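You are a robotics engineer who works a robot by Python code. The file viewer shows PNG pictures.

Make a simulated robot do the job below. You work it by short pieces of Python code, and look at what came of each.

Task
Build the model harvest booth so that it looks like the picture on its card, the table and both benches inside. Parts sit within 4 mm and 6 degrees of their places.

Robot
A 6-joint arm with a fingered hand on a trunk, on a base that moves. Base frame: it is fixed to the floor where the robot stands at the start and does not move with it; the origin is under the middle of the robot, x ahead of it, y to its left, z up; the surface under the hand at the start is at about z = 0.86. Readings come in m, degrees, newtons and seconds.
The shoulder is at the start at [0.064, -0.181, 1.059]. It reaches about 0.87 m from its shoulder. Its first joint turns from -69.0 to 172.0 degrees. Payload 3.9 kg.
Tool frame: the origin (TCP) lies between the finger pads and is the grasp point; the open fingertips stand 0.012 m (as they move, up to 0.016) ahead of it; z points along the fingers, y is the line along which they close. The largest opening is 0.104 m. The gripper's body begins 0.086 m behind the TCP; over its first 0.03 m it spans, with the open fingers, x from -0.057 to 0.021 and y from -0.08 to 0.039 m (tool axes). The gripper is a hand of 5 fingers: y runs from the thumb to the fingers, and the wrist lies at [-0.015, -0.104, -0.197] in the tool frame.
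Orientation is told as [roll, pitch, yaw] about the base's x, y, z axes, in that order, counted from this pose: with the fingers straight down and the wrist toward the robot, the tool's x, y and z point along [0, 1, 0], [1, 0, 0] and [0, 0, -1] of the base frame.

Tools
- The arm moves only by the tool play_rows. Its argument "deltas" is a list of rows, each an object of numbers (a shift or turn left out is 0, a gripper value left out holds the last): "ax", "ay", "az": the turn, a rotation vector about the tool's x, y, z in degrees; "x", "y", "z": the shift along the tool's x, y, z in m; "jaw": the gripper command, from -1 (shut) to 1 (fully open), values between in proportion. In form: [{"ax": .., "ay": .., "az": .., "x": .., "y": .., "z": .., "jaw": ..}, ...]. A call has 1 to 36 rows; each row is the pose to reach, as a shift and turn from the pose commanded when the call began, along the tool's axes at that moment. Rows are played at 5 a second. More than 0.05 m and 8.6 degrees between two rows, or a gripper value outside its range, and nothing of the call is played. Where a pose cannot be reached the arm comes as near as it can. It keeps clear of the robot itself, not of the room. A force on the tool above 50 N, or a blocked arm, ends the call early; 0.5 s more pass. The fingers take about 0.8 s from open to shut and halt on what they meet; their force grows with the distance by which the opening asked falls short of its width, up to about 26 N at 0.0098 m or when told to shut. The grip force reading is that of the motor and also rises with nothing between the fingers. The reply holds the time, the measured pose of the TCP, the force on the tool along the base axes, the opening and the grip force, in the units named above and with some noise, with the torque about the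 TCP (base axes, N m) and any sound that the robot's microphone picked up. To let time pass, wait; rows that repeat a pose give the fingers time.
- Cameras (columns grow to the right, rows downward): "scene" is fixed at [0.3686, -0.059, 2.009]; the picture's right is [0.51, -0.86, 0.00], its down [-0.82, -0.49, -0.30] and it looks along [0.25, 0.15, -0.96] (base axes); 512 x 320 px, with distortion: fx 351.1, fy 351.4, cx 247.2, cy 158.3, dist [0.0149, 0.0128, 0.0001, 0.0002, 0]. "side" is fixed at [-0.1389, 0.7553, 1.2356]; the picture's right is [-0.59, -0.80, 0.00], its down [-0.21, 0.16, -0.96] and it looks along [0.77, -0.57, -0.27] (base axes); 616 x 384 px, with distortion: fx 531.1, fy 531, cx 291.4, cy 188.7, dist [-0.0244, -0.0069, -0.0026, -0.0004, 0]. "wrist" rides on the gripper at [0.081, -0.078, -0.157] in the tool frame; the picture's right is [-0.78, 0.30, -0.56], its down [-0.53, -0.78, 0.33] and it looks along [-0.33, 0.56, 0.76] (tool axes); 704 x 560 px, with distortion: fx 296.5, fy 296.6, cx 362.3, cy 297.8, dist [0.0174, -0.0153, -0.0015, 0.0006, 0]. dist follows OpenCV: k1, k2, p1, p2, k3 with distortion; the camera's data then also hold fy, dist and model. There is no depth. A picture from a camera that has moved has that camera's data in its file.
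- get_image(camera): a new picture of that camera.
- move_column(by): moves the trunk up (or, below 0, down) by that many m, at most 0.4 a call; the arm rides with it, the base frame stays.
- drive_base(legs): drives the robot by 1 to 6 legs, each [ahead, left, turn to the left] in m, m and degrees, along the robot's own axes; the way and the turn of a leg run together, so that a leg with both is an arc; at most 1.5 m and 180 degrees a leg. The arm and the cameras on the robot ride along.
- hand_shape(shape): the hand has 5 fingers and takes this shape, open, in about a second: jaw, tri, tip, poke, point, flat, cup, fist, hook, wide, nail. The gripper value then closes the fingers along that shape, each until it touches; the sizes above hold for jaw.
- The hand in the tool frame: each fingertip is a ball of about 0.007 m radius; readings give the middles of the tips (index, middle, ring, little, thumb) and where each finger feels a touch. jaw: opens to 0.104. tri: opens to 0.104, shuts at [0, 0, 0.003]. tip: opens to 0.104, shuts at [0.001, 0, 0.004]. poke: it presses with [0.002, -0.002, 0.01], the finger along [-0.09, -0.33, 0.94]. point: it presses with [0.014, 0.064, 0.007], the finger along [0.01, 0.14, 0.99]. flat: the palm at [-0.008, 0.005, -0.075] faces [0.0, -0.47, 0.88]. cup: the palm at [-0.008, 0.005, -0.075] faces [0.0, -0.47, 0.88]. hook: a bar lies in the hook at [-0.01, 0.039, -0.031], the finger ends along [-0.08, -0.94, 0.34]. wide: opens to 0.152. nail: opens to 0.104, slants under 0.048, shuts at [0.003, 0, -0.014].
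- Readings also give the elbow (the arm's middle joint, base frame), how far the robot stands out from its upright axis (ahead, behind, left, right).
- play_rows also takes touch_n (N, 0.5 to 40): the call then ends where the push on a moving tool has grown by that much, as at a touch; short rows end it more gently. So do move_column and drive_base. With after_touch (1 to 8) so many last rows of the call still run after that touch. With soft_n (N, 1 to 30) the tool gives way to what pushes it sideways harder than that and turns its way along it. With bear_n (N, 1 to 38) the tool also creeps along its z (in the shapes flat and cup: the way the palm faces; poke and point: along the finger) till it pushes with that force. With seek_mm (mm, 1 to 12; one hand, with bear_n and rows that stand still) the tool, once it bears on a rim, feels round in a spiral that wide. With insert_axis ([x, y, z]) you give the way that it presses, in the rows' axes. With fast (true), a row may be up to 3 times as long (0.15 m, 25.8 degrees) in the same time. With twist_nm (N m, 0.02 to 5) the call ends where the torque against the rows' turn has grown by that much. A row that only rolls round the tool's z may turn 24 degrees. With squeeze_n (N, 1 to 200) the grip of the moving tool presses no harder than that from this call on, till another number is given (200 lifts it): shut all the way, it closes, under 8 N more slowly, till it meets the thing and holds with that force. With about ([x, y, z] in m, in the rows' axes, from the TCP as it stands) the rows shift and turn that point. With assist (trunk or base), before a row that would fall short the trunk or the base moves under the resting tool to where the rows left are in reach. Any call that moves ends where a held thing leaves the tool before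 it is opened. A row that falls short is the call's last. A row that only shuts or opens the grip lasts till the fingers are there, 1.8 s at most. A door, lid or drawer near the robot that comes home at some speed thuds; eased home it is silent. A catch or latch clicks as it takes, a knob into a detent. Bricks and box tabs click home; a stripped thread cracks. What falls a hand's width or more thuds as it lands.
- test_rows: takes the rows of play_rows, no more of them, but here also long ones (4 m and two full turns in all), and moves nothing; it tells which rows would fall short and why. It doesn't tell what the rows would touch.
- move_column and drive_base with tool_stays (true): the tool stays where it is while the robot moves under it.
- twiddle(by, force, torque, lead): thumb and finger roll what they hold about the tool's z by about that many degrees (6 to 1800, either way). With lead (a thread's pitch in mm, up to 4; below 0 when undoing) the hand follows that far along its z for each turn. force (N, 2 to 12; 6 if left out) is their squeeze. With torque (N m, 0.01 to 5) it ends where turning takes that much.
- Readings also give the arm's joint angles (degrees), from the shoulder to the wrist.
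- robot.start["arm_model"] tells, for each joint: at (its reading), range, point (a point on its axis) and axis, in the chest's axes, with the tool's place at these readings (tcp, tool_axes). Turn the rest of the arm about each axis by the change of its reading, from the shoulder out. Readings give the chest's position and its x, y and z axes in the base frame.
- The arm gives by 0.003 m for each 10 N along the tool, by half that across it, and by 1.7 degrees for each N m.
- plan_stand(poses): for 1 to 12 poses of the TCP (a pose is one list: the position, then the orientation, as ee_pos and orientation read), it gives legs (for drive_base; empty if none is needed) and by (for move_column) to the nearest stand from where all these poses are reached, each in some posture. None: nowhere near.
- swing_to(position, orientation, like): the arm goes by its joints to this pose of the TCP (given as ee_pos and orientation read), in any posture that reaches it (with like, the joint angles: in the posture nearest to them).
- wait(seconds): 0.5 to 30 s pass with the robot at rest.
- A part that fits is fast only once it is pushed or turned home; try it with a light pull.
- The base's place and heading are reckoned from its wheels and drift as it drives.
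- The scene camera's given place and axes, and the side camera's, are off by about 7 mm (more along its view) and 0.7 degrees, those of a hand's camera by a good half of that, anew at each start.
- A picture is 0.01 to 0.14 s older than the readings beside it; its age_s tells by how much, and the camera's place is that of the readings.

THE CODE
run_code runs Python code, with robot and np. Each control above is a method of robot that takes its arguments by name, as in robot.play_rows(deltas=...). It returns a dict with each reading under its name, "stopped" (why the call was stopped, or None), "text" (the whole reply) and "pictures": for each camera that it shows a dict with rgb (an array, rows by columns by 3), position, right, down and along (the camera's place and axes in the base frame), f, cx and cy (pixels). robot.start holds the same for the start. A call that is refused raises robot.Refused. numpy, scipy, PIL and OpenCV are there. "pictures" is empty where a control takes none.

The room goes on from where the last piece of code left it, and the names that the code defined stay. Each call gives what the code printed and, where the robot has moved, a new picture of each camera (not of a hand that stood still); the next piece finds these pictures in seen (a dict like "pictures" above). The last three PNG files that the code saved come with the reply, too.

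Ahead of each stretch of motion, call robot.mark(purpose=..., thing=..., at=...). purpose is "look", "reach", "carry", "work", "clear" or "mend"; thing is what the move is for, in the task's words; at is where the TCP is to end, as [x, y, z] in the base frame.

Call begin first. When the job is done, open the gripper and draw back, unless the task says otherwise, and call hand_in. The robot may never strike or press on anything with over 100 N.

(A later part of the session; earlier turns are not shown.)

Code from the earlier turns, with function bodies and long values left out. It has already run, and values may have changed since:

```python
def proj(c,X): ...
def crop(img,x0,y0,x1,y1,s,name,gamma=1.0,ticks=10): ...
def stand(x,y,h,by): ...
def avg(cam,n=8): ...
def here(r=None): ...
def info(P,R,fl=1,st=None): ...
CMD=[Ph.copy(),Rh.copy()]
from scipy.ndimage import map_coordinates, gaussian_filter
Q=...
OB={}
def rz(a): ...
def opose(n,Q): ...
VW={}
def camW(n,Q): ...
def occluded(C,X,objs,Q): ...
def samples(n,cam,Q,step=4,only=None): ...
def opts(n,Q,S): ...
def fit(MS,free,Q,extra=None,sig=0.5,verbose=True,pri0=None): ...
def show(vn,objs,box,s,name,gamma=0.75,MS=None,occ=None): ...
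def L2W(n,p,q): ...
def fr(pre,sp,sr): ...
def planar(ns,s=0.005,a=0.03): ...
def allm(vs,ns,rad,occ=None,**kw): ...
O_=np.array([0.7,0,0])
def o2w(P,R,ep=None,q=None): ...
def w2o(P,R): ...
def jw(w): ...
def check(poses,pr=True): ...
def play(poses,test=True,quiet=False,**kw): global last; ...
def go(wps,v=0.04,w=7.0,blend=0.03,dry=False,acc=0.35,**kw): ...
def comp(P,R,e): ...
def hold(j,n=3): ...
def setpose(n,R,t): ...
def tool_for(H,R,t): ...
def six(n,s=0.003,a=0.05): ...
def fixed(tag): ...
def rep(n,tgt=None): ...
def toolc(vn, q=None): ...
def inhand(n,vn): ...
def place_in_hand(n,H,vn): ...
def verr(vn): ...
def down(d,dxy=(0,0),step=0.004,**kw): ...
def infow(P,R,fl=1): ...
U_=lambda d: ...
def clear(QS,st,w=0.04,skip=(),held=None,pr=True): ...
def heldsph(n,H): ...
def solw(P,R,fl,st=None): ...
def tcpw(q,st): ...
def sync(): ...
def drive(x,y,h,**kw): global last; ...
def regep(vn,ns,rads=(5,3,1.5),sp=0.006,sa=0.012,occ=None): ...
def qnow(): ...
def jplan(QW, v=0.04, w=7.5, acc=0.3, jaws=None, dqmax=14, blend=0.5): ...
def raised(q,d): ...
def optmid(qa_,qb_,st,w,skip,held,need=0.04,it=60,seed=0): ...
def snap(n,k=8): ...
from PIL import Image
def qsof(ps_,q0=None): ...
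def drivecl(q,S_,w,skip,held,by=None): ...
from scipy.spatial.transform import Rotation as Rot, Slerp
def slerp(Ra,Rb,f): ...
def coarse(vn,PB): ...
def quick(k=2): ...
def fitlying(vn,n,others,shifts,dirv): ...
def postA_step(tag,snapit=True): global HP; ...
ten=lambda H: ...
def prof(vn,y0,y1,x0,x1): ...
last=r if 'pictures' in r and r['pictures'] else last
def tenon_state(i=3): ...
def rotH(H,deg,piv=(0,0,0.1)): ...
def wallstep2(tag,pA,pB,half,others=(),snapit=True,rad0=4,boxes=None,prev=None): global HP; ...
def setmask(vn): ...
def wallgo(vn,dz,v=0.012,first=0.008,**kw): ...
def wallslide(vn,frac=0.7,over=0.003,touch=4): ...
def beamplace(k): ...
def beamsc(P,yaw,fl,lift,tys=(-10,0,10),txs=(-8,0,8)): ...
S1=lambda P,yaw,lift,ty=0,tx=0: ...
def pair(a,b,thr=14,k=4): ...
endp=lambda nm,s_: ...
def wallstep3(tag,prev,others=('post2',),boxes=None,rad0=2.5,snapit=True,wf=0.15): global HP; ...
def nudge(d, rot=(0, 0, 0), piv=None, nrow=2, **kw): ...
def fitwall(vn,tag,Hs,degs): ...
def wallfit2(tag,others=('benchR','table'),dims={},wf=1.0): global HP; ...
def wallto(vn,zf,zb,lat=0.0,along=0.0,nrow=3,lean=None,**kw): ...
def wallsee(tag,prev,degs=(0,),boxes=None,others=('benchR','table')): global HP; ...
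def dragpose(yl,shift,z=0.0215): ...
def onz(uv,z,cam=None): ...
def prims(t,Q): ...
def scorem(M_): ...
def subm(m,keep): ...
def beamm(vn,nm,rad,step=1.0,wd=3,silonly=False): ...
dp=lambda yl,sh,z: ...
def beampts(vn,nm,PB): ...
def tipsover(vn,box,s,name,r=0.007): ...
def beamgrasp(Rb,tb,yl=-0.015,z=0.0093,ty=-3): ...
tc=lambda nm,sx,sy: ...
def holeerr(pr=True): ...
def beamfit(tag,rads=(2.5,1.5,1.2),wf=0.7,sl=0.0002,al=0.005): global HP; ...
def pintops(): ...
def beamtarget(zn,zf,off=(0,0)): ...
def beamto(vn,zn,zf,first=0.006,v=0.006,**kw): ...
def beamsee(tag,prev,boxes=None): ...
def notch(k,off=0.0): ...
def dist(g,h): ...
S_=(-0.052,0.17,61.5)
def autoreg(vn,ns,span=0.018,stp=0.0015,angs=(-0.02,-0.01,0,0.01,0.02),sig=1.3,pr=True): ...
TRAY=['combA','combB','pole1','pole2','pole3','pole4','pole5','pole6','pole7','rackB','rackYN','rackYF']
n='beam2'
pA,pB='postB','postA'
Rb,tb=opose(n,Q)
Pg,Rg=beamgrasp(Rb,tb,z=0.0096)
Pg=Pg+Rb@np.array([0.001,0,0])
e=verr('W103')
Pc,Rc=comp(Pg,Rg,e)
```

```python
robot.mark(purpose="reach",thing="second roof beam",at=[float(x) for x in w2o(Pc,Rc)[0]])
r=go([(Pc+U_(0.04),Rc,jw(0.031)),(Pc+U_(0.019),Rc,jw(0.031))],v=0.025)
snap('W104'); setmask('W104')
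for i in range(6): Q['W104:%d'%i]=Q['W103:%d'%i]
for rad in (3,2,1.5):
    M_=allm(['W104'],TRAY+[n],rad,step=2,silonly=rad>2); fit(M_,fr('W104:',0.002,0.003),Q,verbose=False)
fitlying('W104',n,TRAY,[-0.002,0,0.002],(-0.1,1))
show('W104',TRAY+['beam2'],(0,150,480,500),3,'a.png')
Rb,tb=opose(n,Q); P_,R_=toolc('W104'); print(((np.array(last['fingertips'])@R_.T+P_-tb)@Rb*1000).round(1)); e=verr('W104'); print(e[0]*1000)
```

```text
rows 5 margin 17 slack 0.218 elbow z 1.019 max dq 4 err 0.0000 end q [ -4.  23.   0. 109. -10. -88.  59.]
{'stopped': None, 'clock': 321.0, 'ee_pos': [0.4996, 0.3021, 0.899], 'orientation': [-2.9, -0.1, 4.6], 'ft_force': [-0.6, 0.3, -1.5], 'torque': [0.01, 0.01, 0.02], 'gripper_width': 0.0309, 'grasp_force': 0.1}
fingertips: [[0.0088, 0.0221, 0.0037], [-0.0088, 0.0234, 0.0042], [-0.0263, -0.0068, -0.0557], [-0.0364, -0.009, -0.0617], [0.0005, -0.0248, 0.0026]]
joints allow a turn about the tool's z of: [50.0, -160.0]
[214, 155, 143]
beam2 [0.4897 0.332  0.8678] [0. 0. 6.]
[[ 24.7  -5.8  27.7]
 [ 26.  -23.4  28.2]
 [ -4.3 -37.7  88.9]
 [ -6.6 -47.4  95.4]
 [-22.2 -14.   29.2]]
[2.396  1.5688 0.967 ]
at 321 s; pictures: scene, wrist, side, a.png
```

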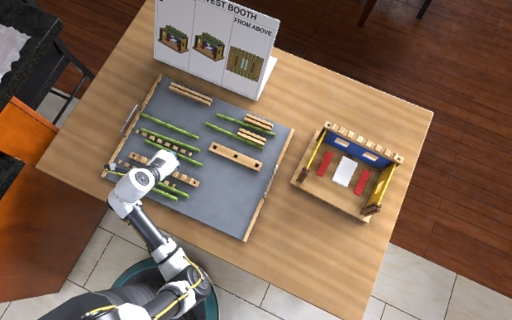

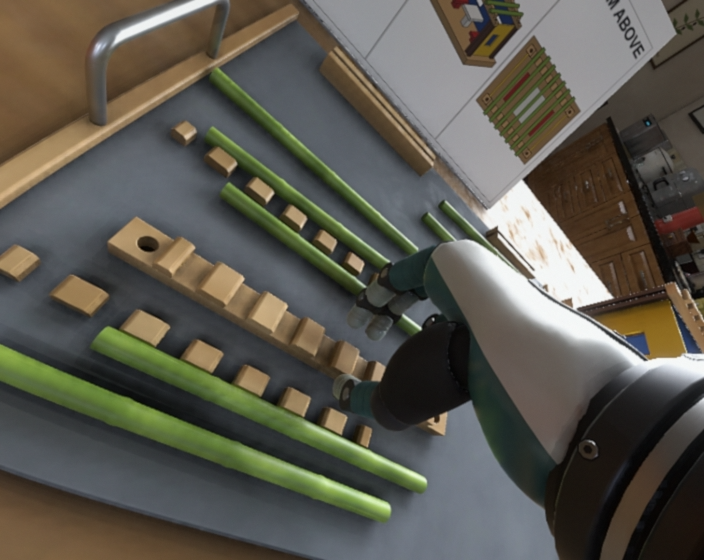

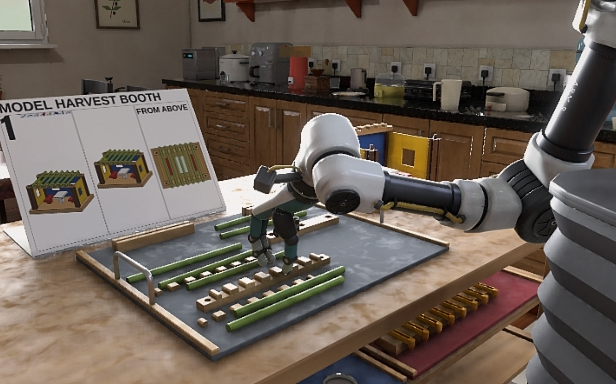

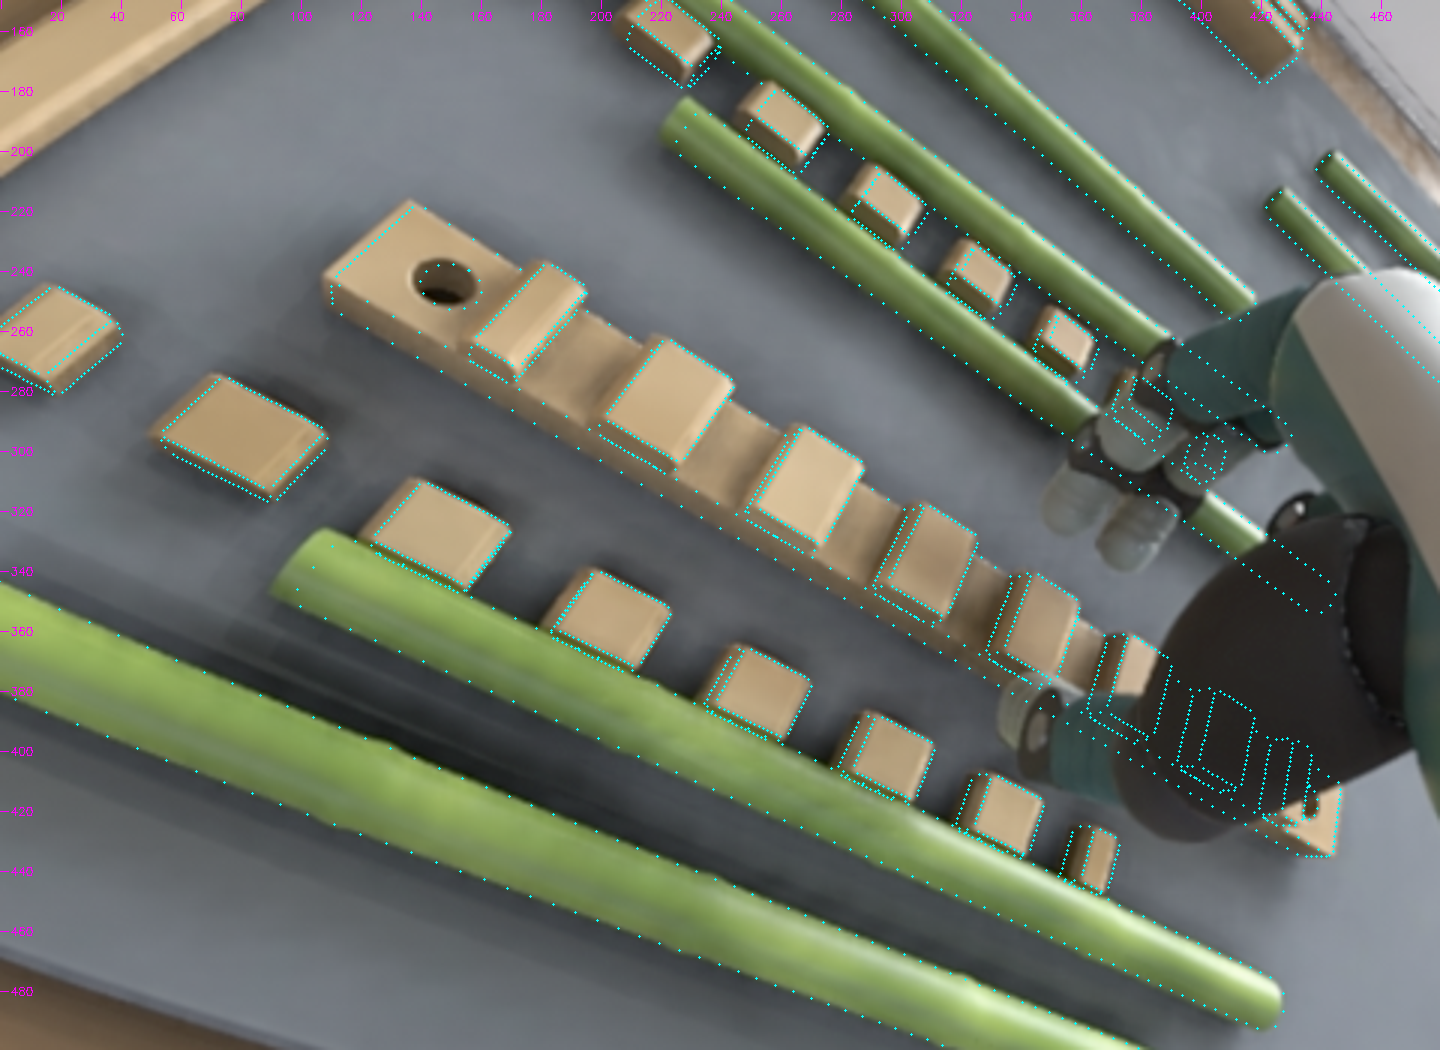

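```python
r=down(0.0186,dxy=(-0.0006,0),step=0.004,touch_n=3)
if not r['stopped']:
    r=play(hold(-1,2),squeeze_n=8)
    print(r['touch'])
```

```text
{'stopped': None, 'clock': 322.6, 'ee_pos': [0.4994, 0.3005, 0.8806], 'orientation': [-3.0, -0.1, 4.7], 'ft_force': [0.1, 0.6, -1.3], 'torque': [-0.02, 0.0, 0.0], 'gripper_width': 0.0309, 'grasp_force': 0.0}
fingertips: [[0.0088, 0.0221, 0.0037], [-0.0088, 0.0234, 0.0042], [-0.0263, -0.0068, -0.0557], [-0.0364, -0.009, -0.0617], [0.0005, -0.0248, 0.0026]]
joints allow a turn about the tool's z of: [60.0, -160.0]
{'stopped': None, 'clock': 323.7, 'ee_pos': [0.4993, 0.3006, 0.8806], 'orientation': [-3.0, -0.1, 4.7], 'ft_force': [0.0, -0.2, 1.7], 'torque': [0.03, -0.03, -0.01], 'gripper_width': 0.016, 'grasp_force': 7.8}
mean force: [-0.18, -0.02, 0.23]
fingertips: [[0.0084, 0.0144, 0.0038], [-0.009, 0.0141, 0.0042], [-0.0252, -0.007, -0.0583], [-0.0359, -0.0079, -0.0635], [-0.0004, -0.0173, 0.0026]]
touch: [[0.0094, 0.0097, 0.0052], [-0.0091, 0.0085, 0.0037], -, -, [0.0003, -0.0113, 0.0032]]
joints allow a turn about the tool's z of: [60.0, -160.0]
[[0.0094, 0.0097, 0.0052], [-0.0091, 0.0085, 0.0037], None, None, [0.0003, -0.0113, 0.0032]]
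at 324 s; pictures: scene, wrist, side
```

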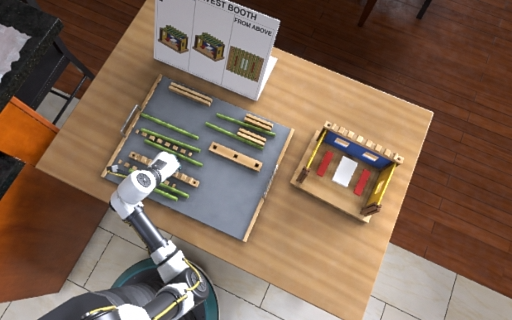

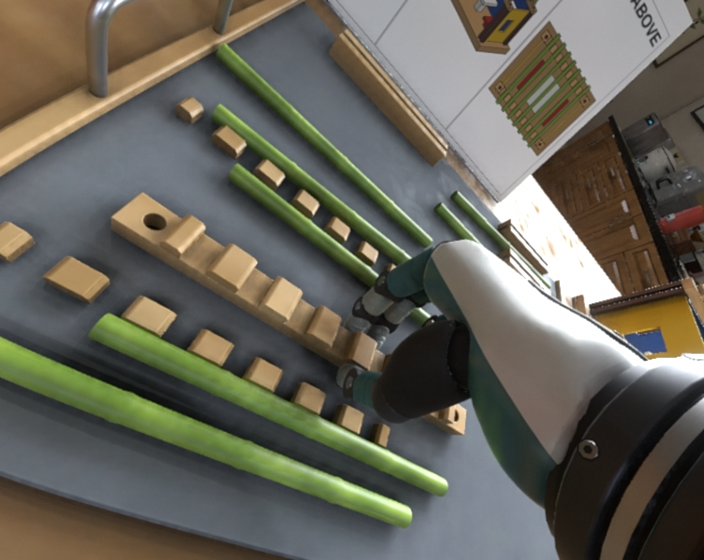

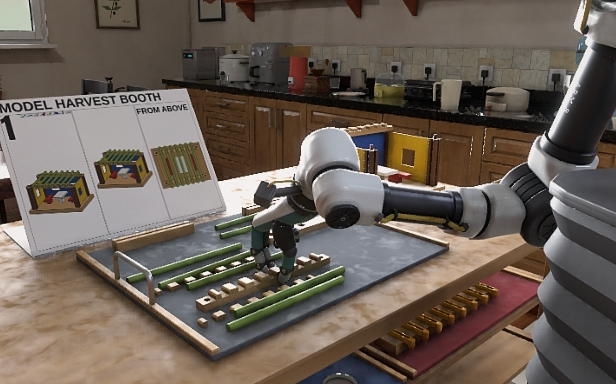

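```python
snap('W105'); fixed('105'); setmask('W105')
for i in range(6): Q['W105:%d'%i]=Q['W104:%d'%i]
for rad in (3,2,1.5):
    M_=allm(['W105'],TRAY,rad,step=2,silonly=rad>2); fit(M_,fr('W105:',0.002,0.003),Q,verbose=False)
for rad in (3,2,1.5):
    fit(beamm('W105',n,rad),planar([n],0.003,0.03),Q,verbose=False)
rep(n); show('W105',[n],(90,170,480,450),3,'a.png')
HP=inhand(n,'W105'); HB0=HP; HS=heldsph(n,HP); print(HP[0].round(3),HP[1]*1000)
for o_ in (pA,pB): rep(o_)
Rt_,tt_=beamtarget(0.04,0.04); Ph,Rh=tool_for(HP,Rt_,tt_); print(Ph,Rh)
x0,y0,h0=last['robot x, y, heading']
for S_ in [(x0,y0,30),(x0,y0,32.5),(x0,y0,28),(x0+0.02,y0,31)]:
    print(S_,info(*w2o(Ph,Rh),1,stand(*S_,0.25)),info(*w2o(Ph-U_(0.05),Rh),1,stand(*S_,0.25)))
```

```text
beam2 [0.4909 0.3315 0.8678] [0.   0.   5.56]
[[-0.006  0.999 -0.054]
 [ 1.     0.006  0.002]
 [ 0.003 -0.054 -0.999]] [14.5504 -0.2734 12.3642]
postB [ 0.6874 -0.0815  0.8795] [0.53 0.27 1.87]
postA [ 0.6949 -0.3113  0.8795] [0.   0.   1.87]
[ 0.6922 -0.2108  1.0639] [[-0.0354  0.9994  0.0041]
 [ 0.9979  0.0355 -0.0535]
 [-0.0536  0.0022 -0.9986]]
(-0.0485, 0.1687, 30) q [ 26.  62.   0.  66.  47. -67.   7.] m 48 slack 0.072 elbow [ 0.28 -0.2   1.2 ] q [ 24.  58.   0.  62.  45. -61.   6.] m 53 slack 0.062 elbow [ 0.27 -0.19  1.18]
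(-0.0485, 0.1687, 32.5) q [ 14.  70.   0.  69.  56. -61.  13.] m 53 slack 0.081 elbow [ 0.27 -0.22  1.23] q [ 14.  65.   0.  65.  52. -57.  11.] m 57 slack 0.070 elbow [ 0.27 -0.2   1.2 ]
(-0.0485, 0.1687, 28) q [ 33.  57.   0.  63.  42. -69.   3.] m 45 slack 0.065 elbow [ 0.28 -0.18  1.19] q [ 30.  54.   0.  59.  41. -63.   2.] m 51 slack 0.056 elbow [ 0.28 -0.17  1.17]
(-0.0285, 0.1687, 31) q [  6.  75.   0.  76.  59. -57.  20.] m 57 slack 0.100 elbow [ 0.27 -0.24  1.24] q [  7.  68.   0.  72.  54. -55.  17.] m 59 slack 0.089 elbow [ 0.27 -0.23  1.21]
at 324 s; pictures: a.png
```

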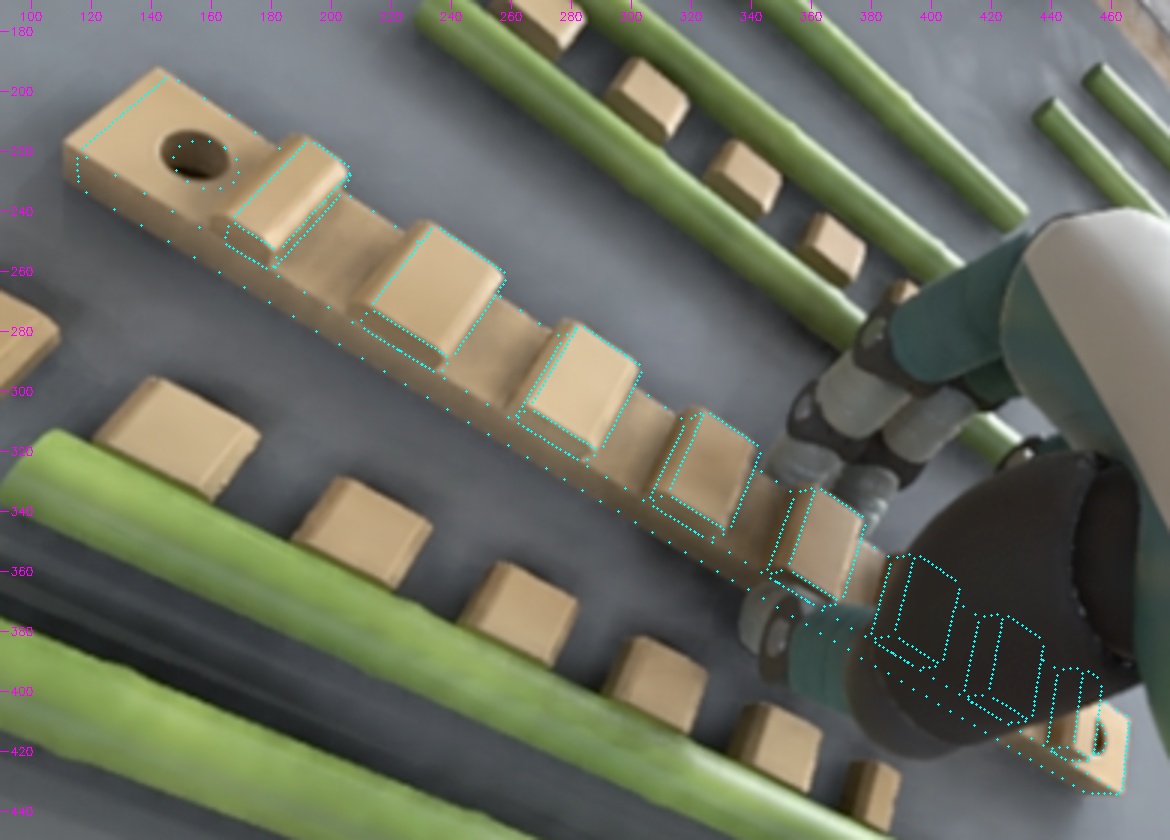

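```python
for rad in (5,4,3,2,1.5):
    fit(beamm('W105',n,rad),six(n,0.001,0.02),Q,verbose=False)
rep(n); show('W105',[n],(90,170,480,450),3,'a.png')
HP=inhand(n,'W105'); HB0=HP; HS=heldsph(n,HP); print(HP[0].round(3),HP[1]*1000)
Rt_,tt_=beamtarget(0.04,0.04); Ph,Rh=tool_for(HP,Rt_,tt_)
S_=(x0,y0,31.0); st_=stand(*S_,0.25)
qh=solw(Ph,Rh,1,st_); print(qh.round(0),tcpw(qh,here())[0])
q0=qnow(); q1=raised(q0,U_(0.05))
mid=optmid(q1,qh,here(),0.018,(n,),HS,need=0.04)
QS,PS=jplan([q0,q1]+mid[3::3],v=0.04,w=6.5,acc=0.25); print(len(QS))
clear(QS[4:],here(),0.018,skip=(n,),held=HS)
print(np.array([tcpw(q,here())[0] for q in QS]).round(3))
drivecl(qh,S_,0.018,(n,),HS); check(PS)
```

```text
beam2 [0.4899 0.3331 0.8692] [0.04 1.19 5.51]
[[-0.005  0.999 -0.054]
 [ 1.     0.007  0.023]
 [ 0.023 -0.054 -0.998]] [16.1263 -1.126  10.9225]
[ 20.  66.   0.  68.  51. -63.  11.] [0.778  0.2228 1.0571]
  mid [ 19.  54.   0.  96.  39. -99.   2.] [ 0.445  0.046 13.035]
19
  clear {}
[[0.491 0.317 0.89 ]
 [0.492 0.317 0.909]
 [0.497 0.317 0.93 ]
 [0.506 0.316 0.94 ]
 [0.516 0.315 0.949]
 [0.526 0.313 0.958]
 [0.536 0.31  0.97 ]
 [0.548 0.306 0.982]
 [0.563 0.301 0.996]
 [0.583 0.295 1.012]
 [0.607 0.285 1.033]
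 [0.64  0.275 1.049]
 [0.675 0.265 1.057]
 [0.702 0.257 1.059]
 [0.725 0.249 1.058]
 [0.746 0.24  1.057]
 [0.762 0.232 1.057]
 [0.773 0.226 1.057]
 [0.778 0.223 1.057]]
  drive {'held': (0.038, 'postB', np.float64(1.0))}
rows 19 margin 14 slack 0.078 elbow z 1.017 max dq 7 err 0.0000 end q [ 20.  66.   0.  68.  51. -63.  11.]
at 324 s; pictures: a.png
```

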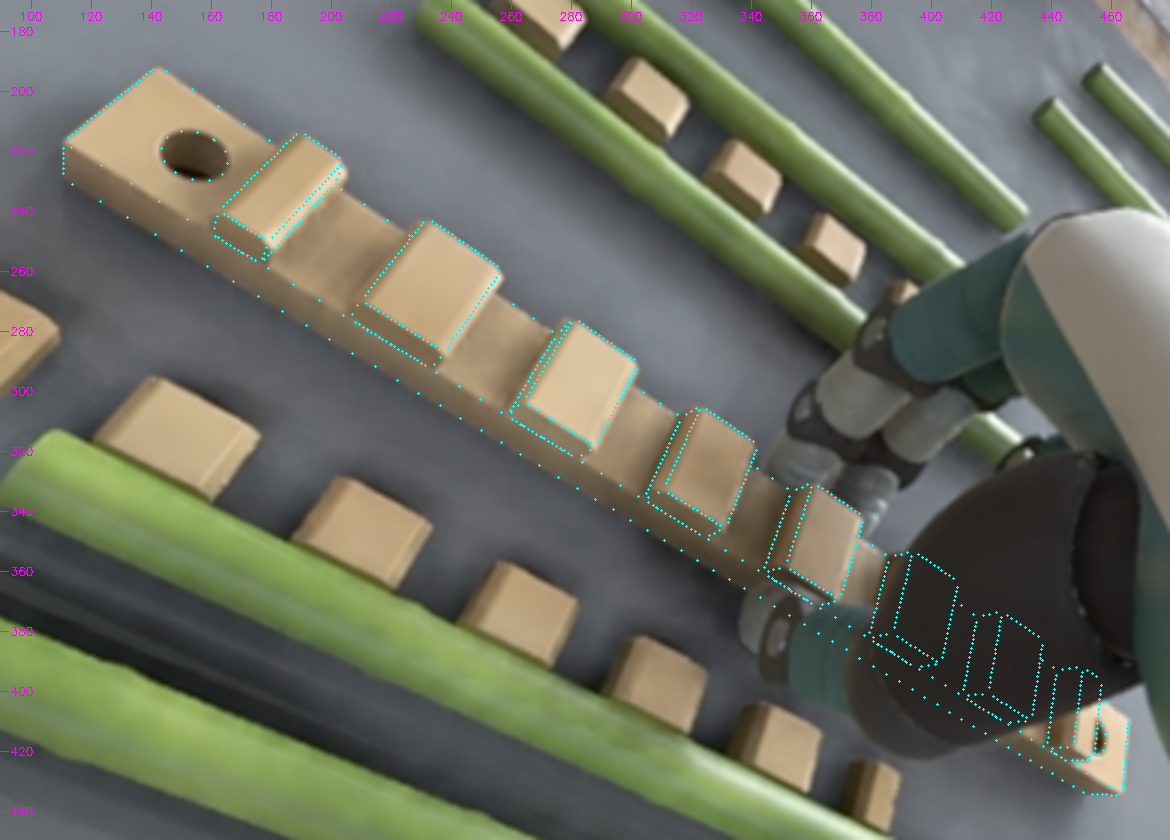

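```python
P0_,R0_=o2w(*CMD); Pe,Re=tcpw(qh,here())
wps=[(P0_+U_(0.06),R0_),(Pe,Re)]
ps_=go(wps,v=0.035,w=6,blend=0.04,acc=0.25,dry=True)
QS=qsof(ps_); cl=clear(QS[4:],here(),0.018,skip=(n,),held=HS); print(np.array(QS).round(0)[::2])
mm=check(ps_)
if mm[0]>10 and mm[3]<13 and min(v[0] for v in cl.values())>0.03:
    robot.mark(purpose="carry",thing="second roof beam",at=[float(x) for x in w2o(Ph,Rh)[0]])
    r=play(ps_)
```

```text
rows 14 margin 21 slack 0.078 elbow z 1.017 max dq 22 err 0.0079 end q [ 20.  66.   0.  68.  51. -63.  11.]
  clear {}
[[ -4.  22.   0. 107. -11. -86.  60.]
 [ -3.  26.   0. 113.  -7. -93.  59.]
 [ -5.  44.   0. 113.  10. -88.  64.]
 [-12.  66.   0. 108.  27. -72.  69.]
 [-29.  92.   0.  99.  45. -46.  75.]
 [ -2.  75.   0.  85.  51. -56.  37.]
 [ 16.  67.   0.  71.  52. -62.  15.]]
rows 14 margin 21 slack 0.078 elbow z 1.017 max dq 22 err 0.0079 end q [ 20.  66.   0.  68.  51. -63.  11.]
at 324 s; pictures: none, as the robot has not moved
```

```python
def tilts(QS,st=None):
    st=st or here(); return np.array([np.degrees(np.arccos(-tcpw(q,st)[1][2,2])) for q in QS]).round(0)
QS,PS=jplan([q0,q1]+mid[3::3],v=0.04,w=6.5,acc=0.25); print(tilts(QS))
q1=raised(q0,U_(0.07))
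QS2,PS2=jplan([q0,q1,qh],v=0.04,w=6.5,acc=0.25); print(tilts(QS2)); clear(QS2[4:],here(),0.018,skip=(n,),held=HS); print(np.array([tcpw(q,here())[0] for q in QS2]).round(3)); check(PS2)
```

```text
[ 3.  3.  5.  8. 12. 15. 18. 21. 24. 25. 26. 24. 19. 15. 11.  7.  5.  3.  3.]
[ 3.  3.  3.  6.  8. 10. 10. 10.  9.  7.  5.  4.  3.  3.]
  clear {}
[[0.492 0.317 0.889]
 [0.492 0.317 0.908]
 [0.498 0.318 0.934]
 [0.524 0.32  0.942]
 [0.557 0.319 0.942]
 [0.593 0.313 0.945]
 [0.627 0.304 0.954]
 [0.66  0.292 0.967]
 [0.69  0.279 0.983]
 [0.718 0.264 1.002]
 [0.743 0.248 1.023]
 [0.761 0.236 1.039]
 [0.773 0.227 1.051]
 [0.778 0.223 1.057]]
rows 14 margin 21 slack 0.078 elbow z 1.017 max dq 7 err 0.0000 end q [ 20.  66.   0.  68.  51. -63.  11.]
at 324 s; pictures: none, as the robot has not moved
```

```python
QS,PS=jplan([q0,q1,qh],v=0.032,w=5.5,acc=0.25)
robot.mark(purpose="carry",thing="second roof beam",at=[float(x) for x in w2o(Ph,Rh)[0]])
r=play(PS)
if not r['stopped'] and r['gripper_width']>0.012:
    c=avg('side',3); Image.fromarray(crop(c['rgb'],130,20,500,260,3,None,0.75,20)).save('a.png')
    drivecl(qnow(),S_,0.018,(n,),HS)
```

```text
{'stopped': None, 'clock': 328.1, 'ee_pos': [0.7847, 0.1992, 1.0575], 'orientation': [-3.0, -1.0, 31.0], 'ft_force': [1.2, -0.5, -0.4], 'torque': [0.01, 0.01, 0.01], 'gripper_width': 0.0141, 'grasp_force': 7.8}
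fingertips: [[0.0084, 0.0144, 0.0038], [-0.009, 0.0141, 0.0042], [-0.0251, -0.0049, -0.0657], [-0.0372, -0.0049, -0.0705], [-0.0008, -0.0162, 0.0028]]
touch: [[0.0078, 0.0098, 0.0044], [-0.0091, 0.009, 0.0036], -, -, [-0.0012, -0.0113, 0.0033]]
joints allow a turn about the tool's z of: [90.0, -40.0]
  drive {'held': (0.04, 'postB', np.float64(1.0))}
at 328 s; pictures: scene, wrist, side, a.png
```

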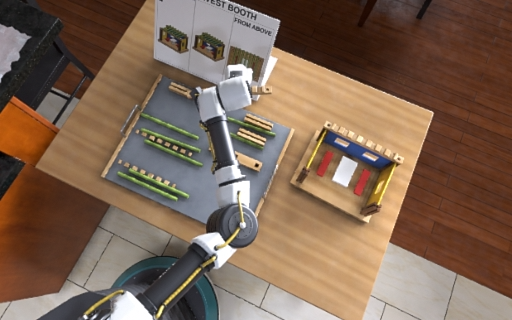

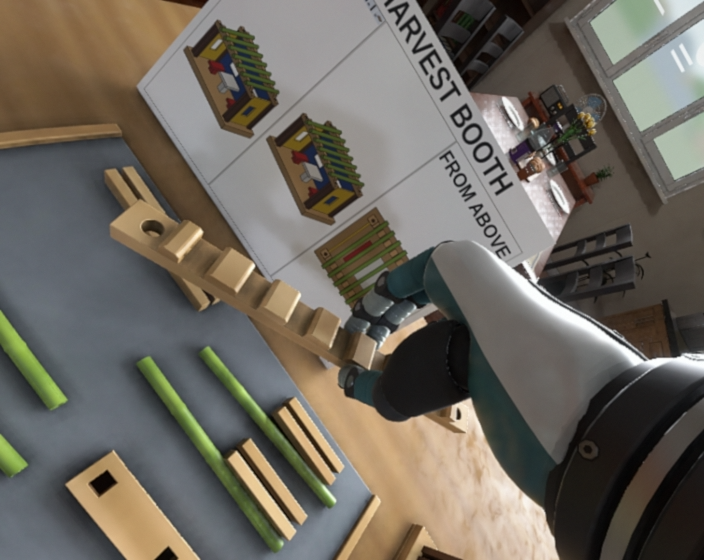

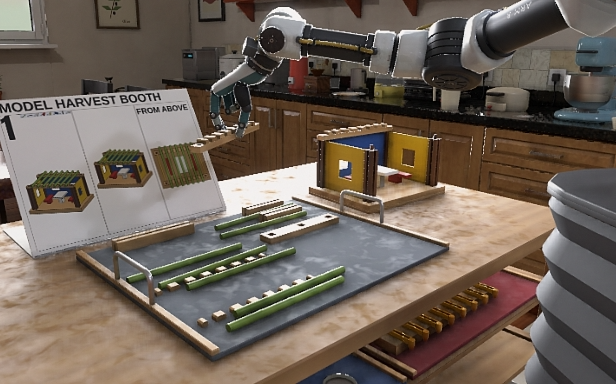

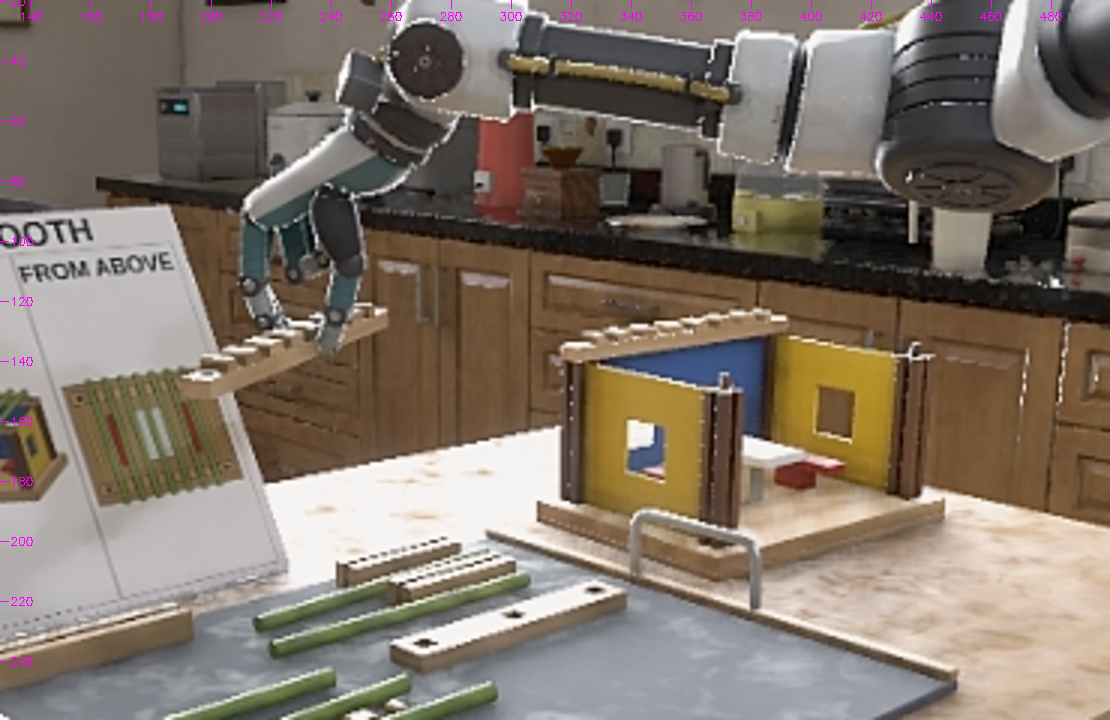

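```python
snap('W106'); fixed('106'); setmask('W106')
place_in_hand(n,HP,'W106'); rep(n)
R_,t_=opose(n,Q); res_=[]
Pw,Rw=toolc('W106')
for a in np.arange(-10,10.1,1.0):
    piv=Pw+Rw@np.array([0,0,0.0036]); Rd=Rot.from_rotvec(Rw[:,1]*np.radians(a)).as_matrix(); setpose(n,Rd@R_,piv+Rd@(t_-piv))
    for rad in (3,2): fit(beamm('W106',n,rad),six(n,0.0007,0.01),Q,verbose=False)
    res_.append((scorem(beamm('W106',n,1.2)),a,opose(n,Q)))
res_.sort(key=lambda x:-x[0]); print([(round(x[0]),x[1]) for x in res_[:6]]); setpose(n,*res_[0][2]); rep(n)
for rad in (2,1.5): fit(beamm('W106',n,rad),six(n,0.0007,0.01),Q,verbose=False)
rep(n); H_=inhand(n,'W106'); print(np.round(Rot.from_matrix(H_[0]@HB0[0].T).as_rotvec(degrees=True),2),H_[1]*1000)
show('W106',[n],(90,170,480,450),3,'a.png'); show('D106',[n],(170,90,290,170),8,'b.png')
print([L2W(n,(0,s*0.127,0),Q) for s in (1,-1)])
```

```text
beam2 [0.7707 0.2359 1.0457] [ 0.13  0.38 31.96]
[(169, np.float64(-2.0)), (147, np.float64(-1.0)), (131, np.float64(-4.0)), (130, np.float64(-3.0)), (45, np.float64(0.0)), (41, np.float64(3.0))]
beam2 [0.7709 0.2354 1.0448] [-1.23  0.96 32.65]
beam2 [0.7709 0.2353 1.0448] [-1.19  0.81 32.67]
[ 0.39 -1.31 -0.77] [15.5872 -1.2335 11.8639]
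[array([0.7024, 0.3422, 1.0422]), array([0.8395, 0.1285, 1.0475])]
at 328 s; pictures: a.png, b.png
```

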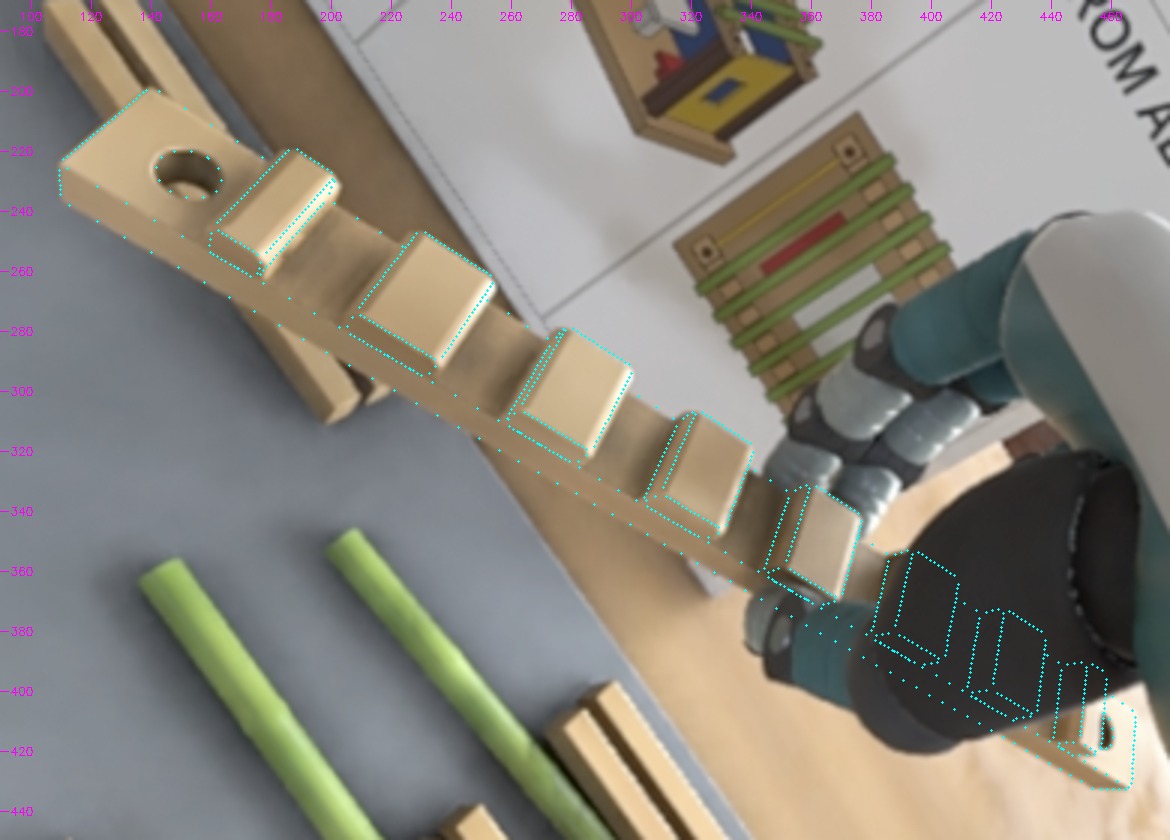

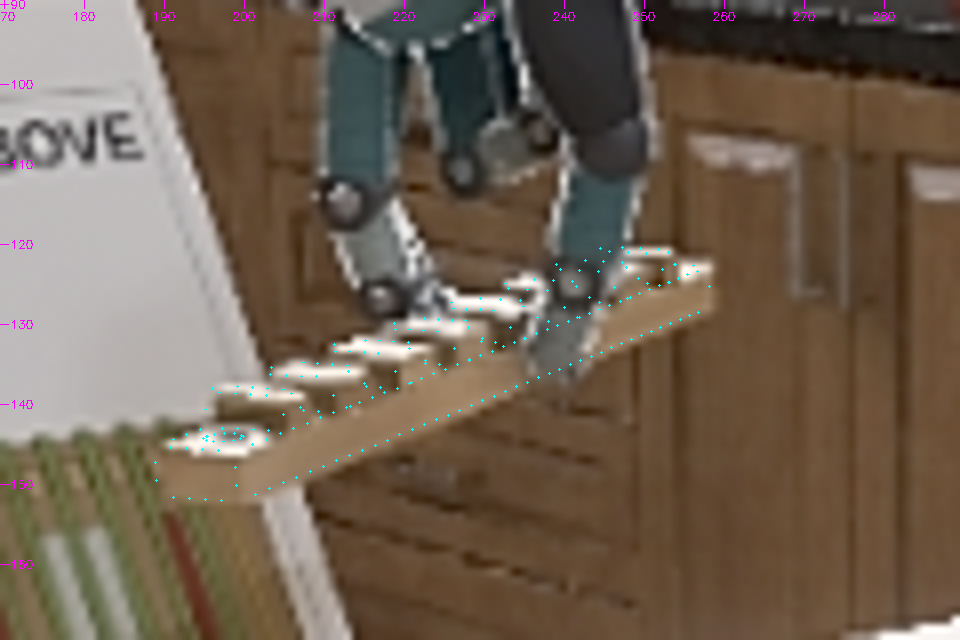

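```python
HP=H_
drive(*S_); sync()
snap('W107'); fixed('107'); setmask('W107')
BOOTH=['plate','table','benchL','benchR','blue','yelN','yelF','post1','post2','postA','postB','beam1']
place_in_hand(n,HP,'W107')
autoreg('W107',BOOTH); place_in_hand(n,HP,'W107')
M_=regep('W107',BOOTH,rads=(3,2,1.5)); place_in_hand(n,HP,'W107')
show('W107',BOOTH+[n],(60,100,560,520),3,'a.png')
```

```text
drive None [-0.0511, 0.1726, 31.1] [0.6855, -0.2233, 1.0582] [-2.9, -1.0, 0.8]
autoreg 910 [ 8.7189 -0.0015 -0.0105 -0.01  ] next [ 7.6801 -0.0045 -0.0165  0.02  ]
W107 epoch 10 [-0.0009  0.01    0.0156] reg [ 0.     -0.     -0.0002  0.0021  0.0009 -0.    ] 803 0.32
at 330 s; pictures: scene, wrist, side, a.png
```

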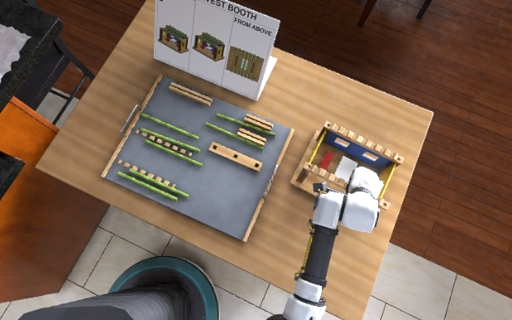

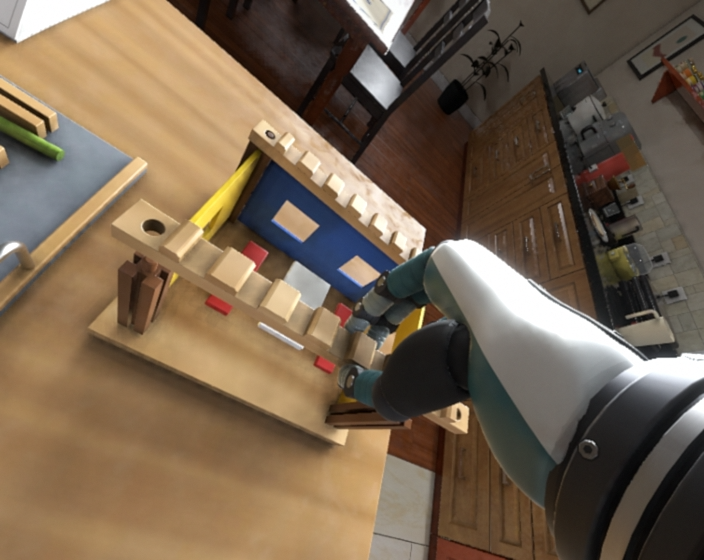

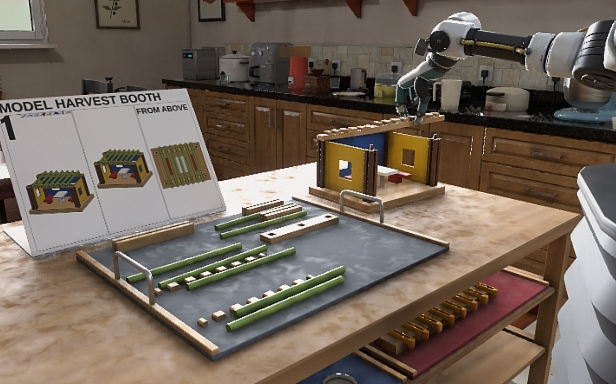

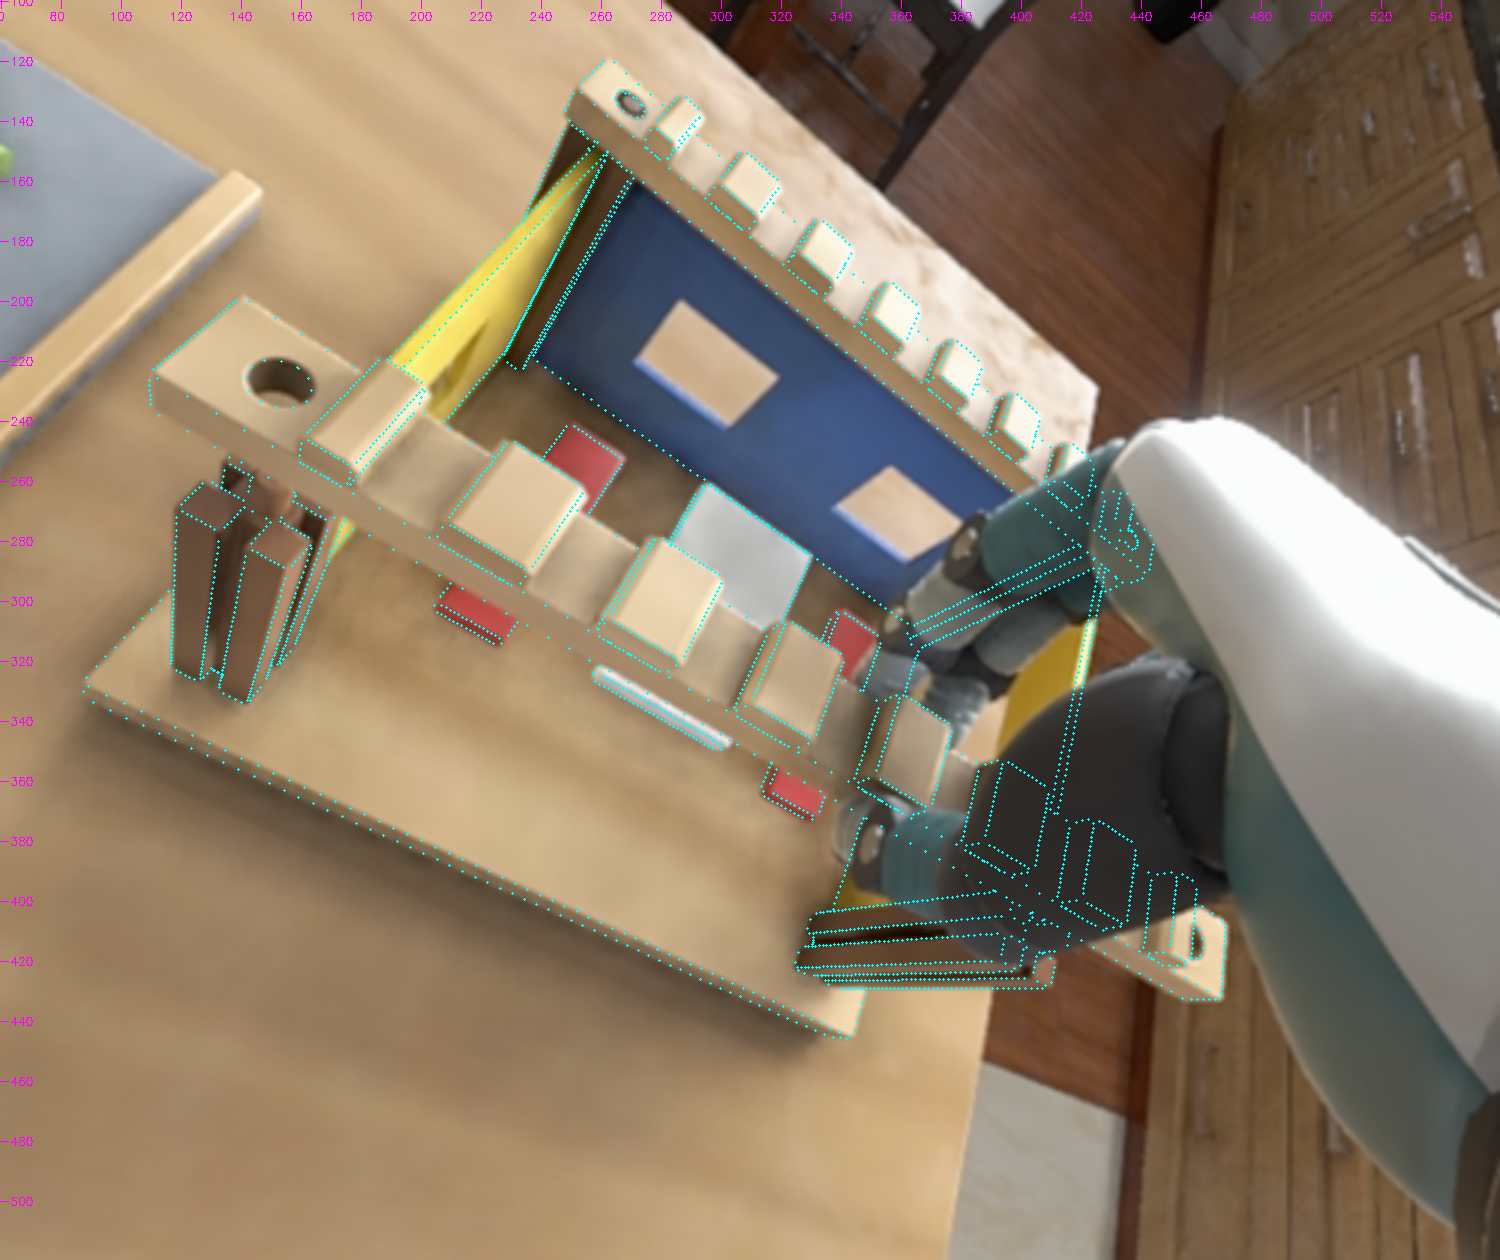

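```python
STAT=['table','benchL','benchR','blue','yelN','yelF','beam1','plate']
for rad in (3,2): fit(beamm('W107',n,rad),six(n,0.0007,0.02),Q,verbose=False)
beamfit('107')
BB=[('W',(90,170,260,350),6),('W',(310,370,490,460),7),('D',(340,100,460,200),9)]
for b_,f_ in zip(BB,'abc'): show(b_[0]+'107',[n,pA,pB]+STAT[3:],b_[1],b_[2],f_+'.png')
print(np.linalg.norm(np.subtract(*pintops())),2*Q['pb'])
```

```text
W107 reg [-0.0013  0.0004 -0.001   0.0022 -0.0033 -0.0016] W/beam2:233/0.21  W/postB:377/0.16  W/postA:247/0.15  W/table:98/0.17  W/benchL:44/0.37  W/benchR:34/0.53  W/blue:51/0.26  W/yelN:134/0.17  W/yelF:3/0.21  W/beam1:243/0.38  W/plate:136/0.18  D/beam2:67/0.22
beam2 [ 0.6878 -0.1971  1.0435] [-1.29  0.89  1.6 ]
postB [ 0.6875 -0.0815  0.8792] [0.13 0.02 2.  ]
postA [ 0.6949 -0.3111  0.8792] [-0.09 -0.29  3.12]
in hand [ 0.77 -1.58 -0.49] [15.7 -0.9 12.2]
hole-pin  near [-3.04 -0.32 30.34]  far [-3.27 -1.   35.52]
0.2292447952867567 0.22998588058474265
at 330 s; pictures: a.png, b.png, c.png
```

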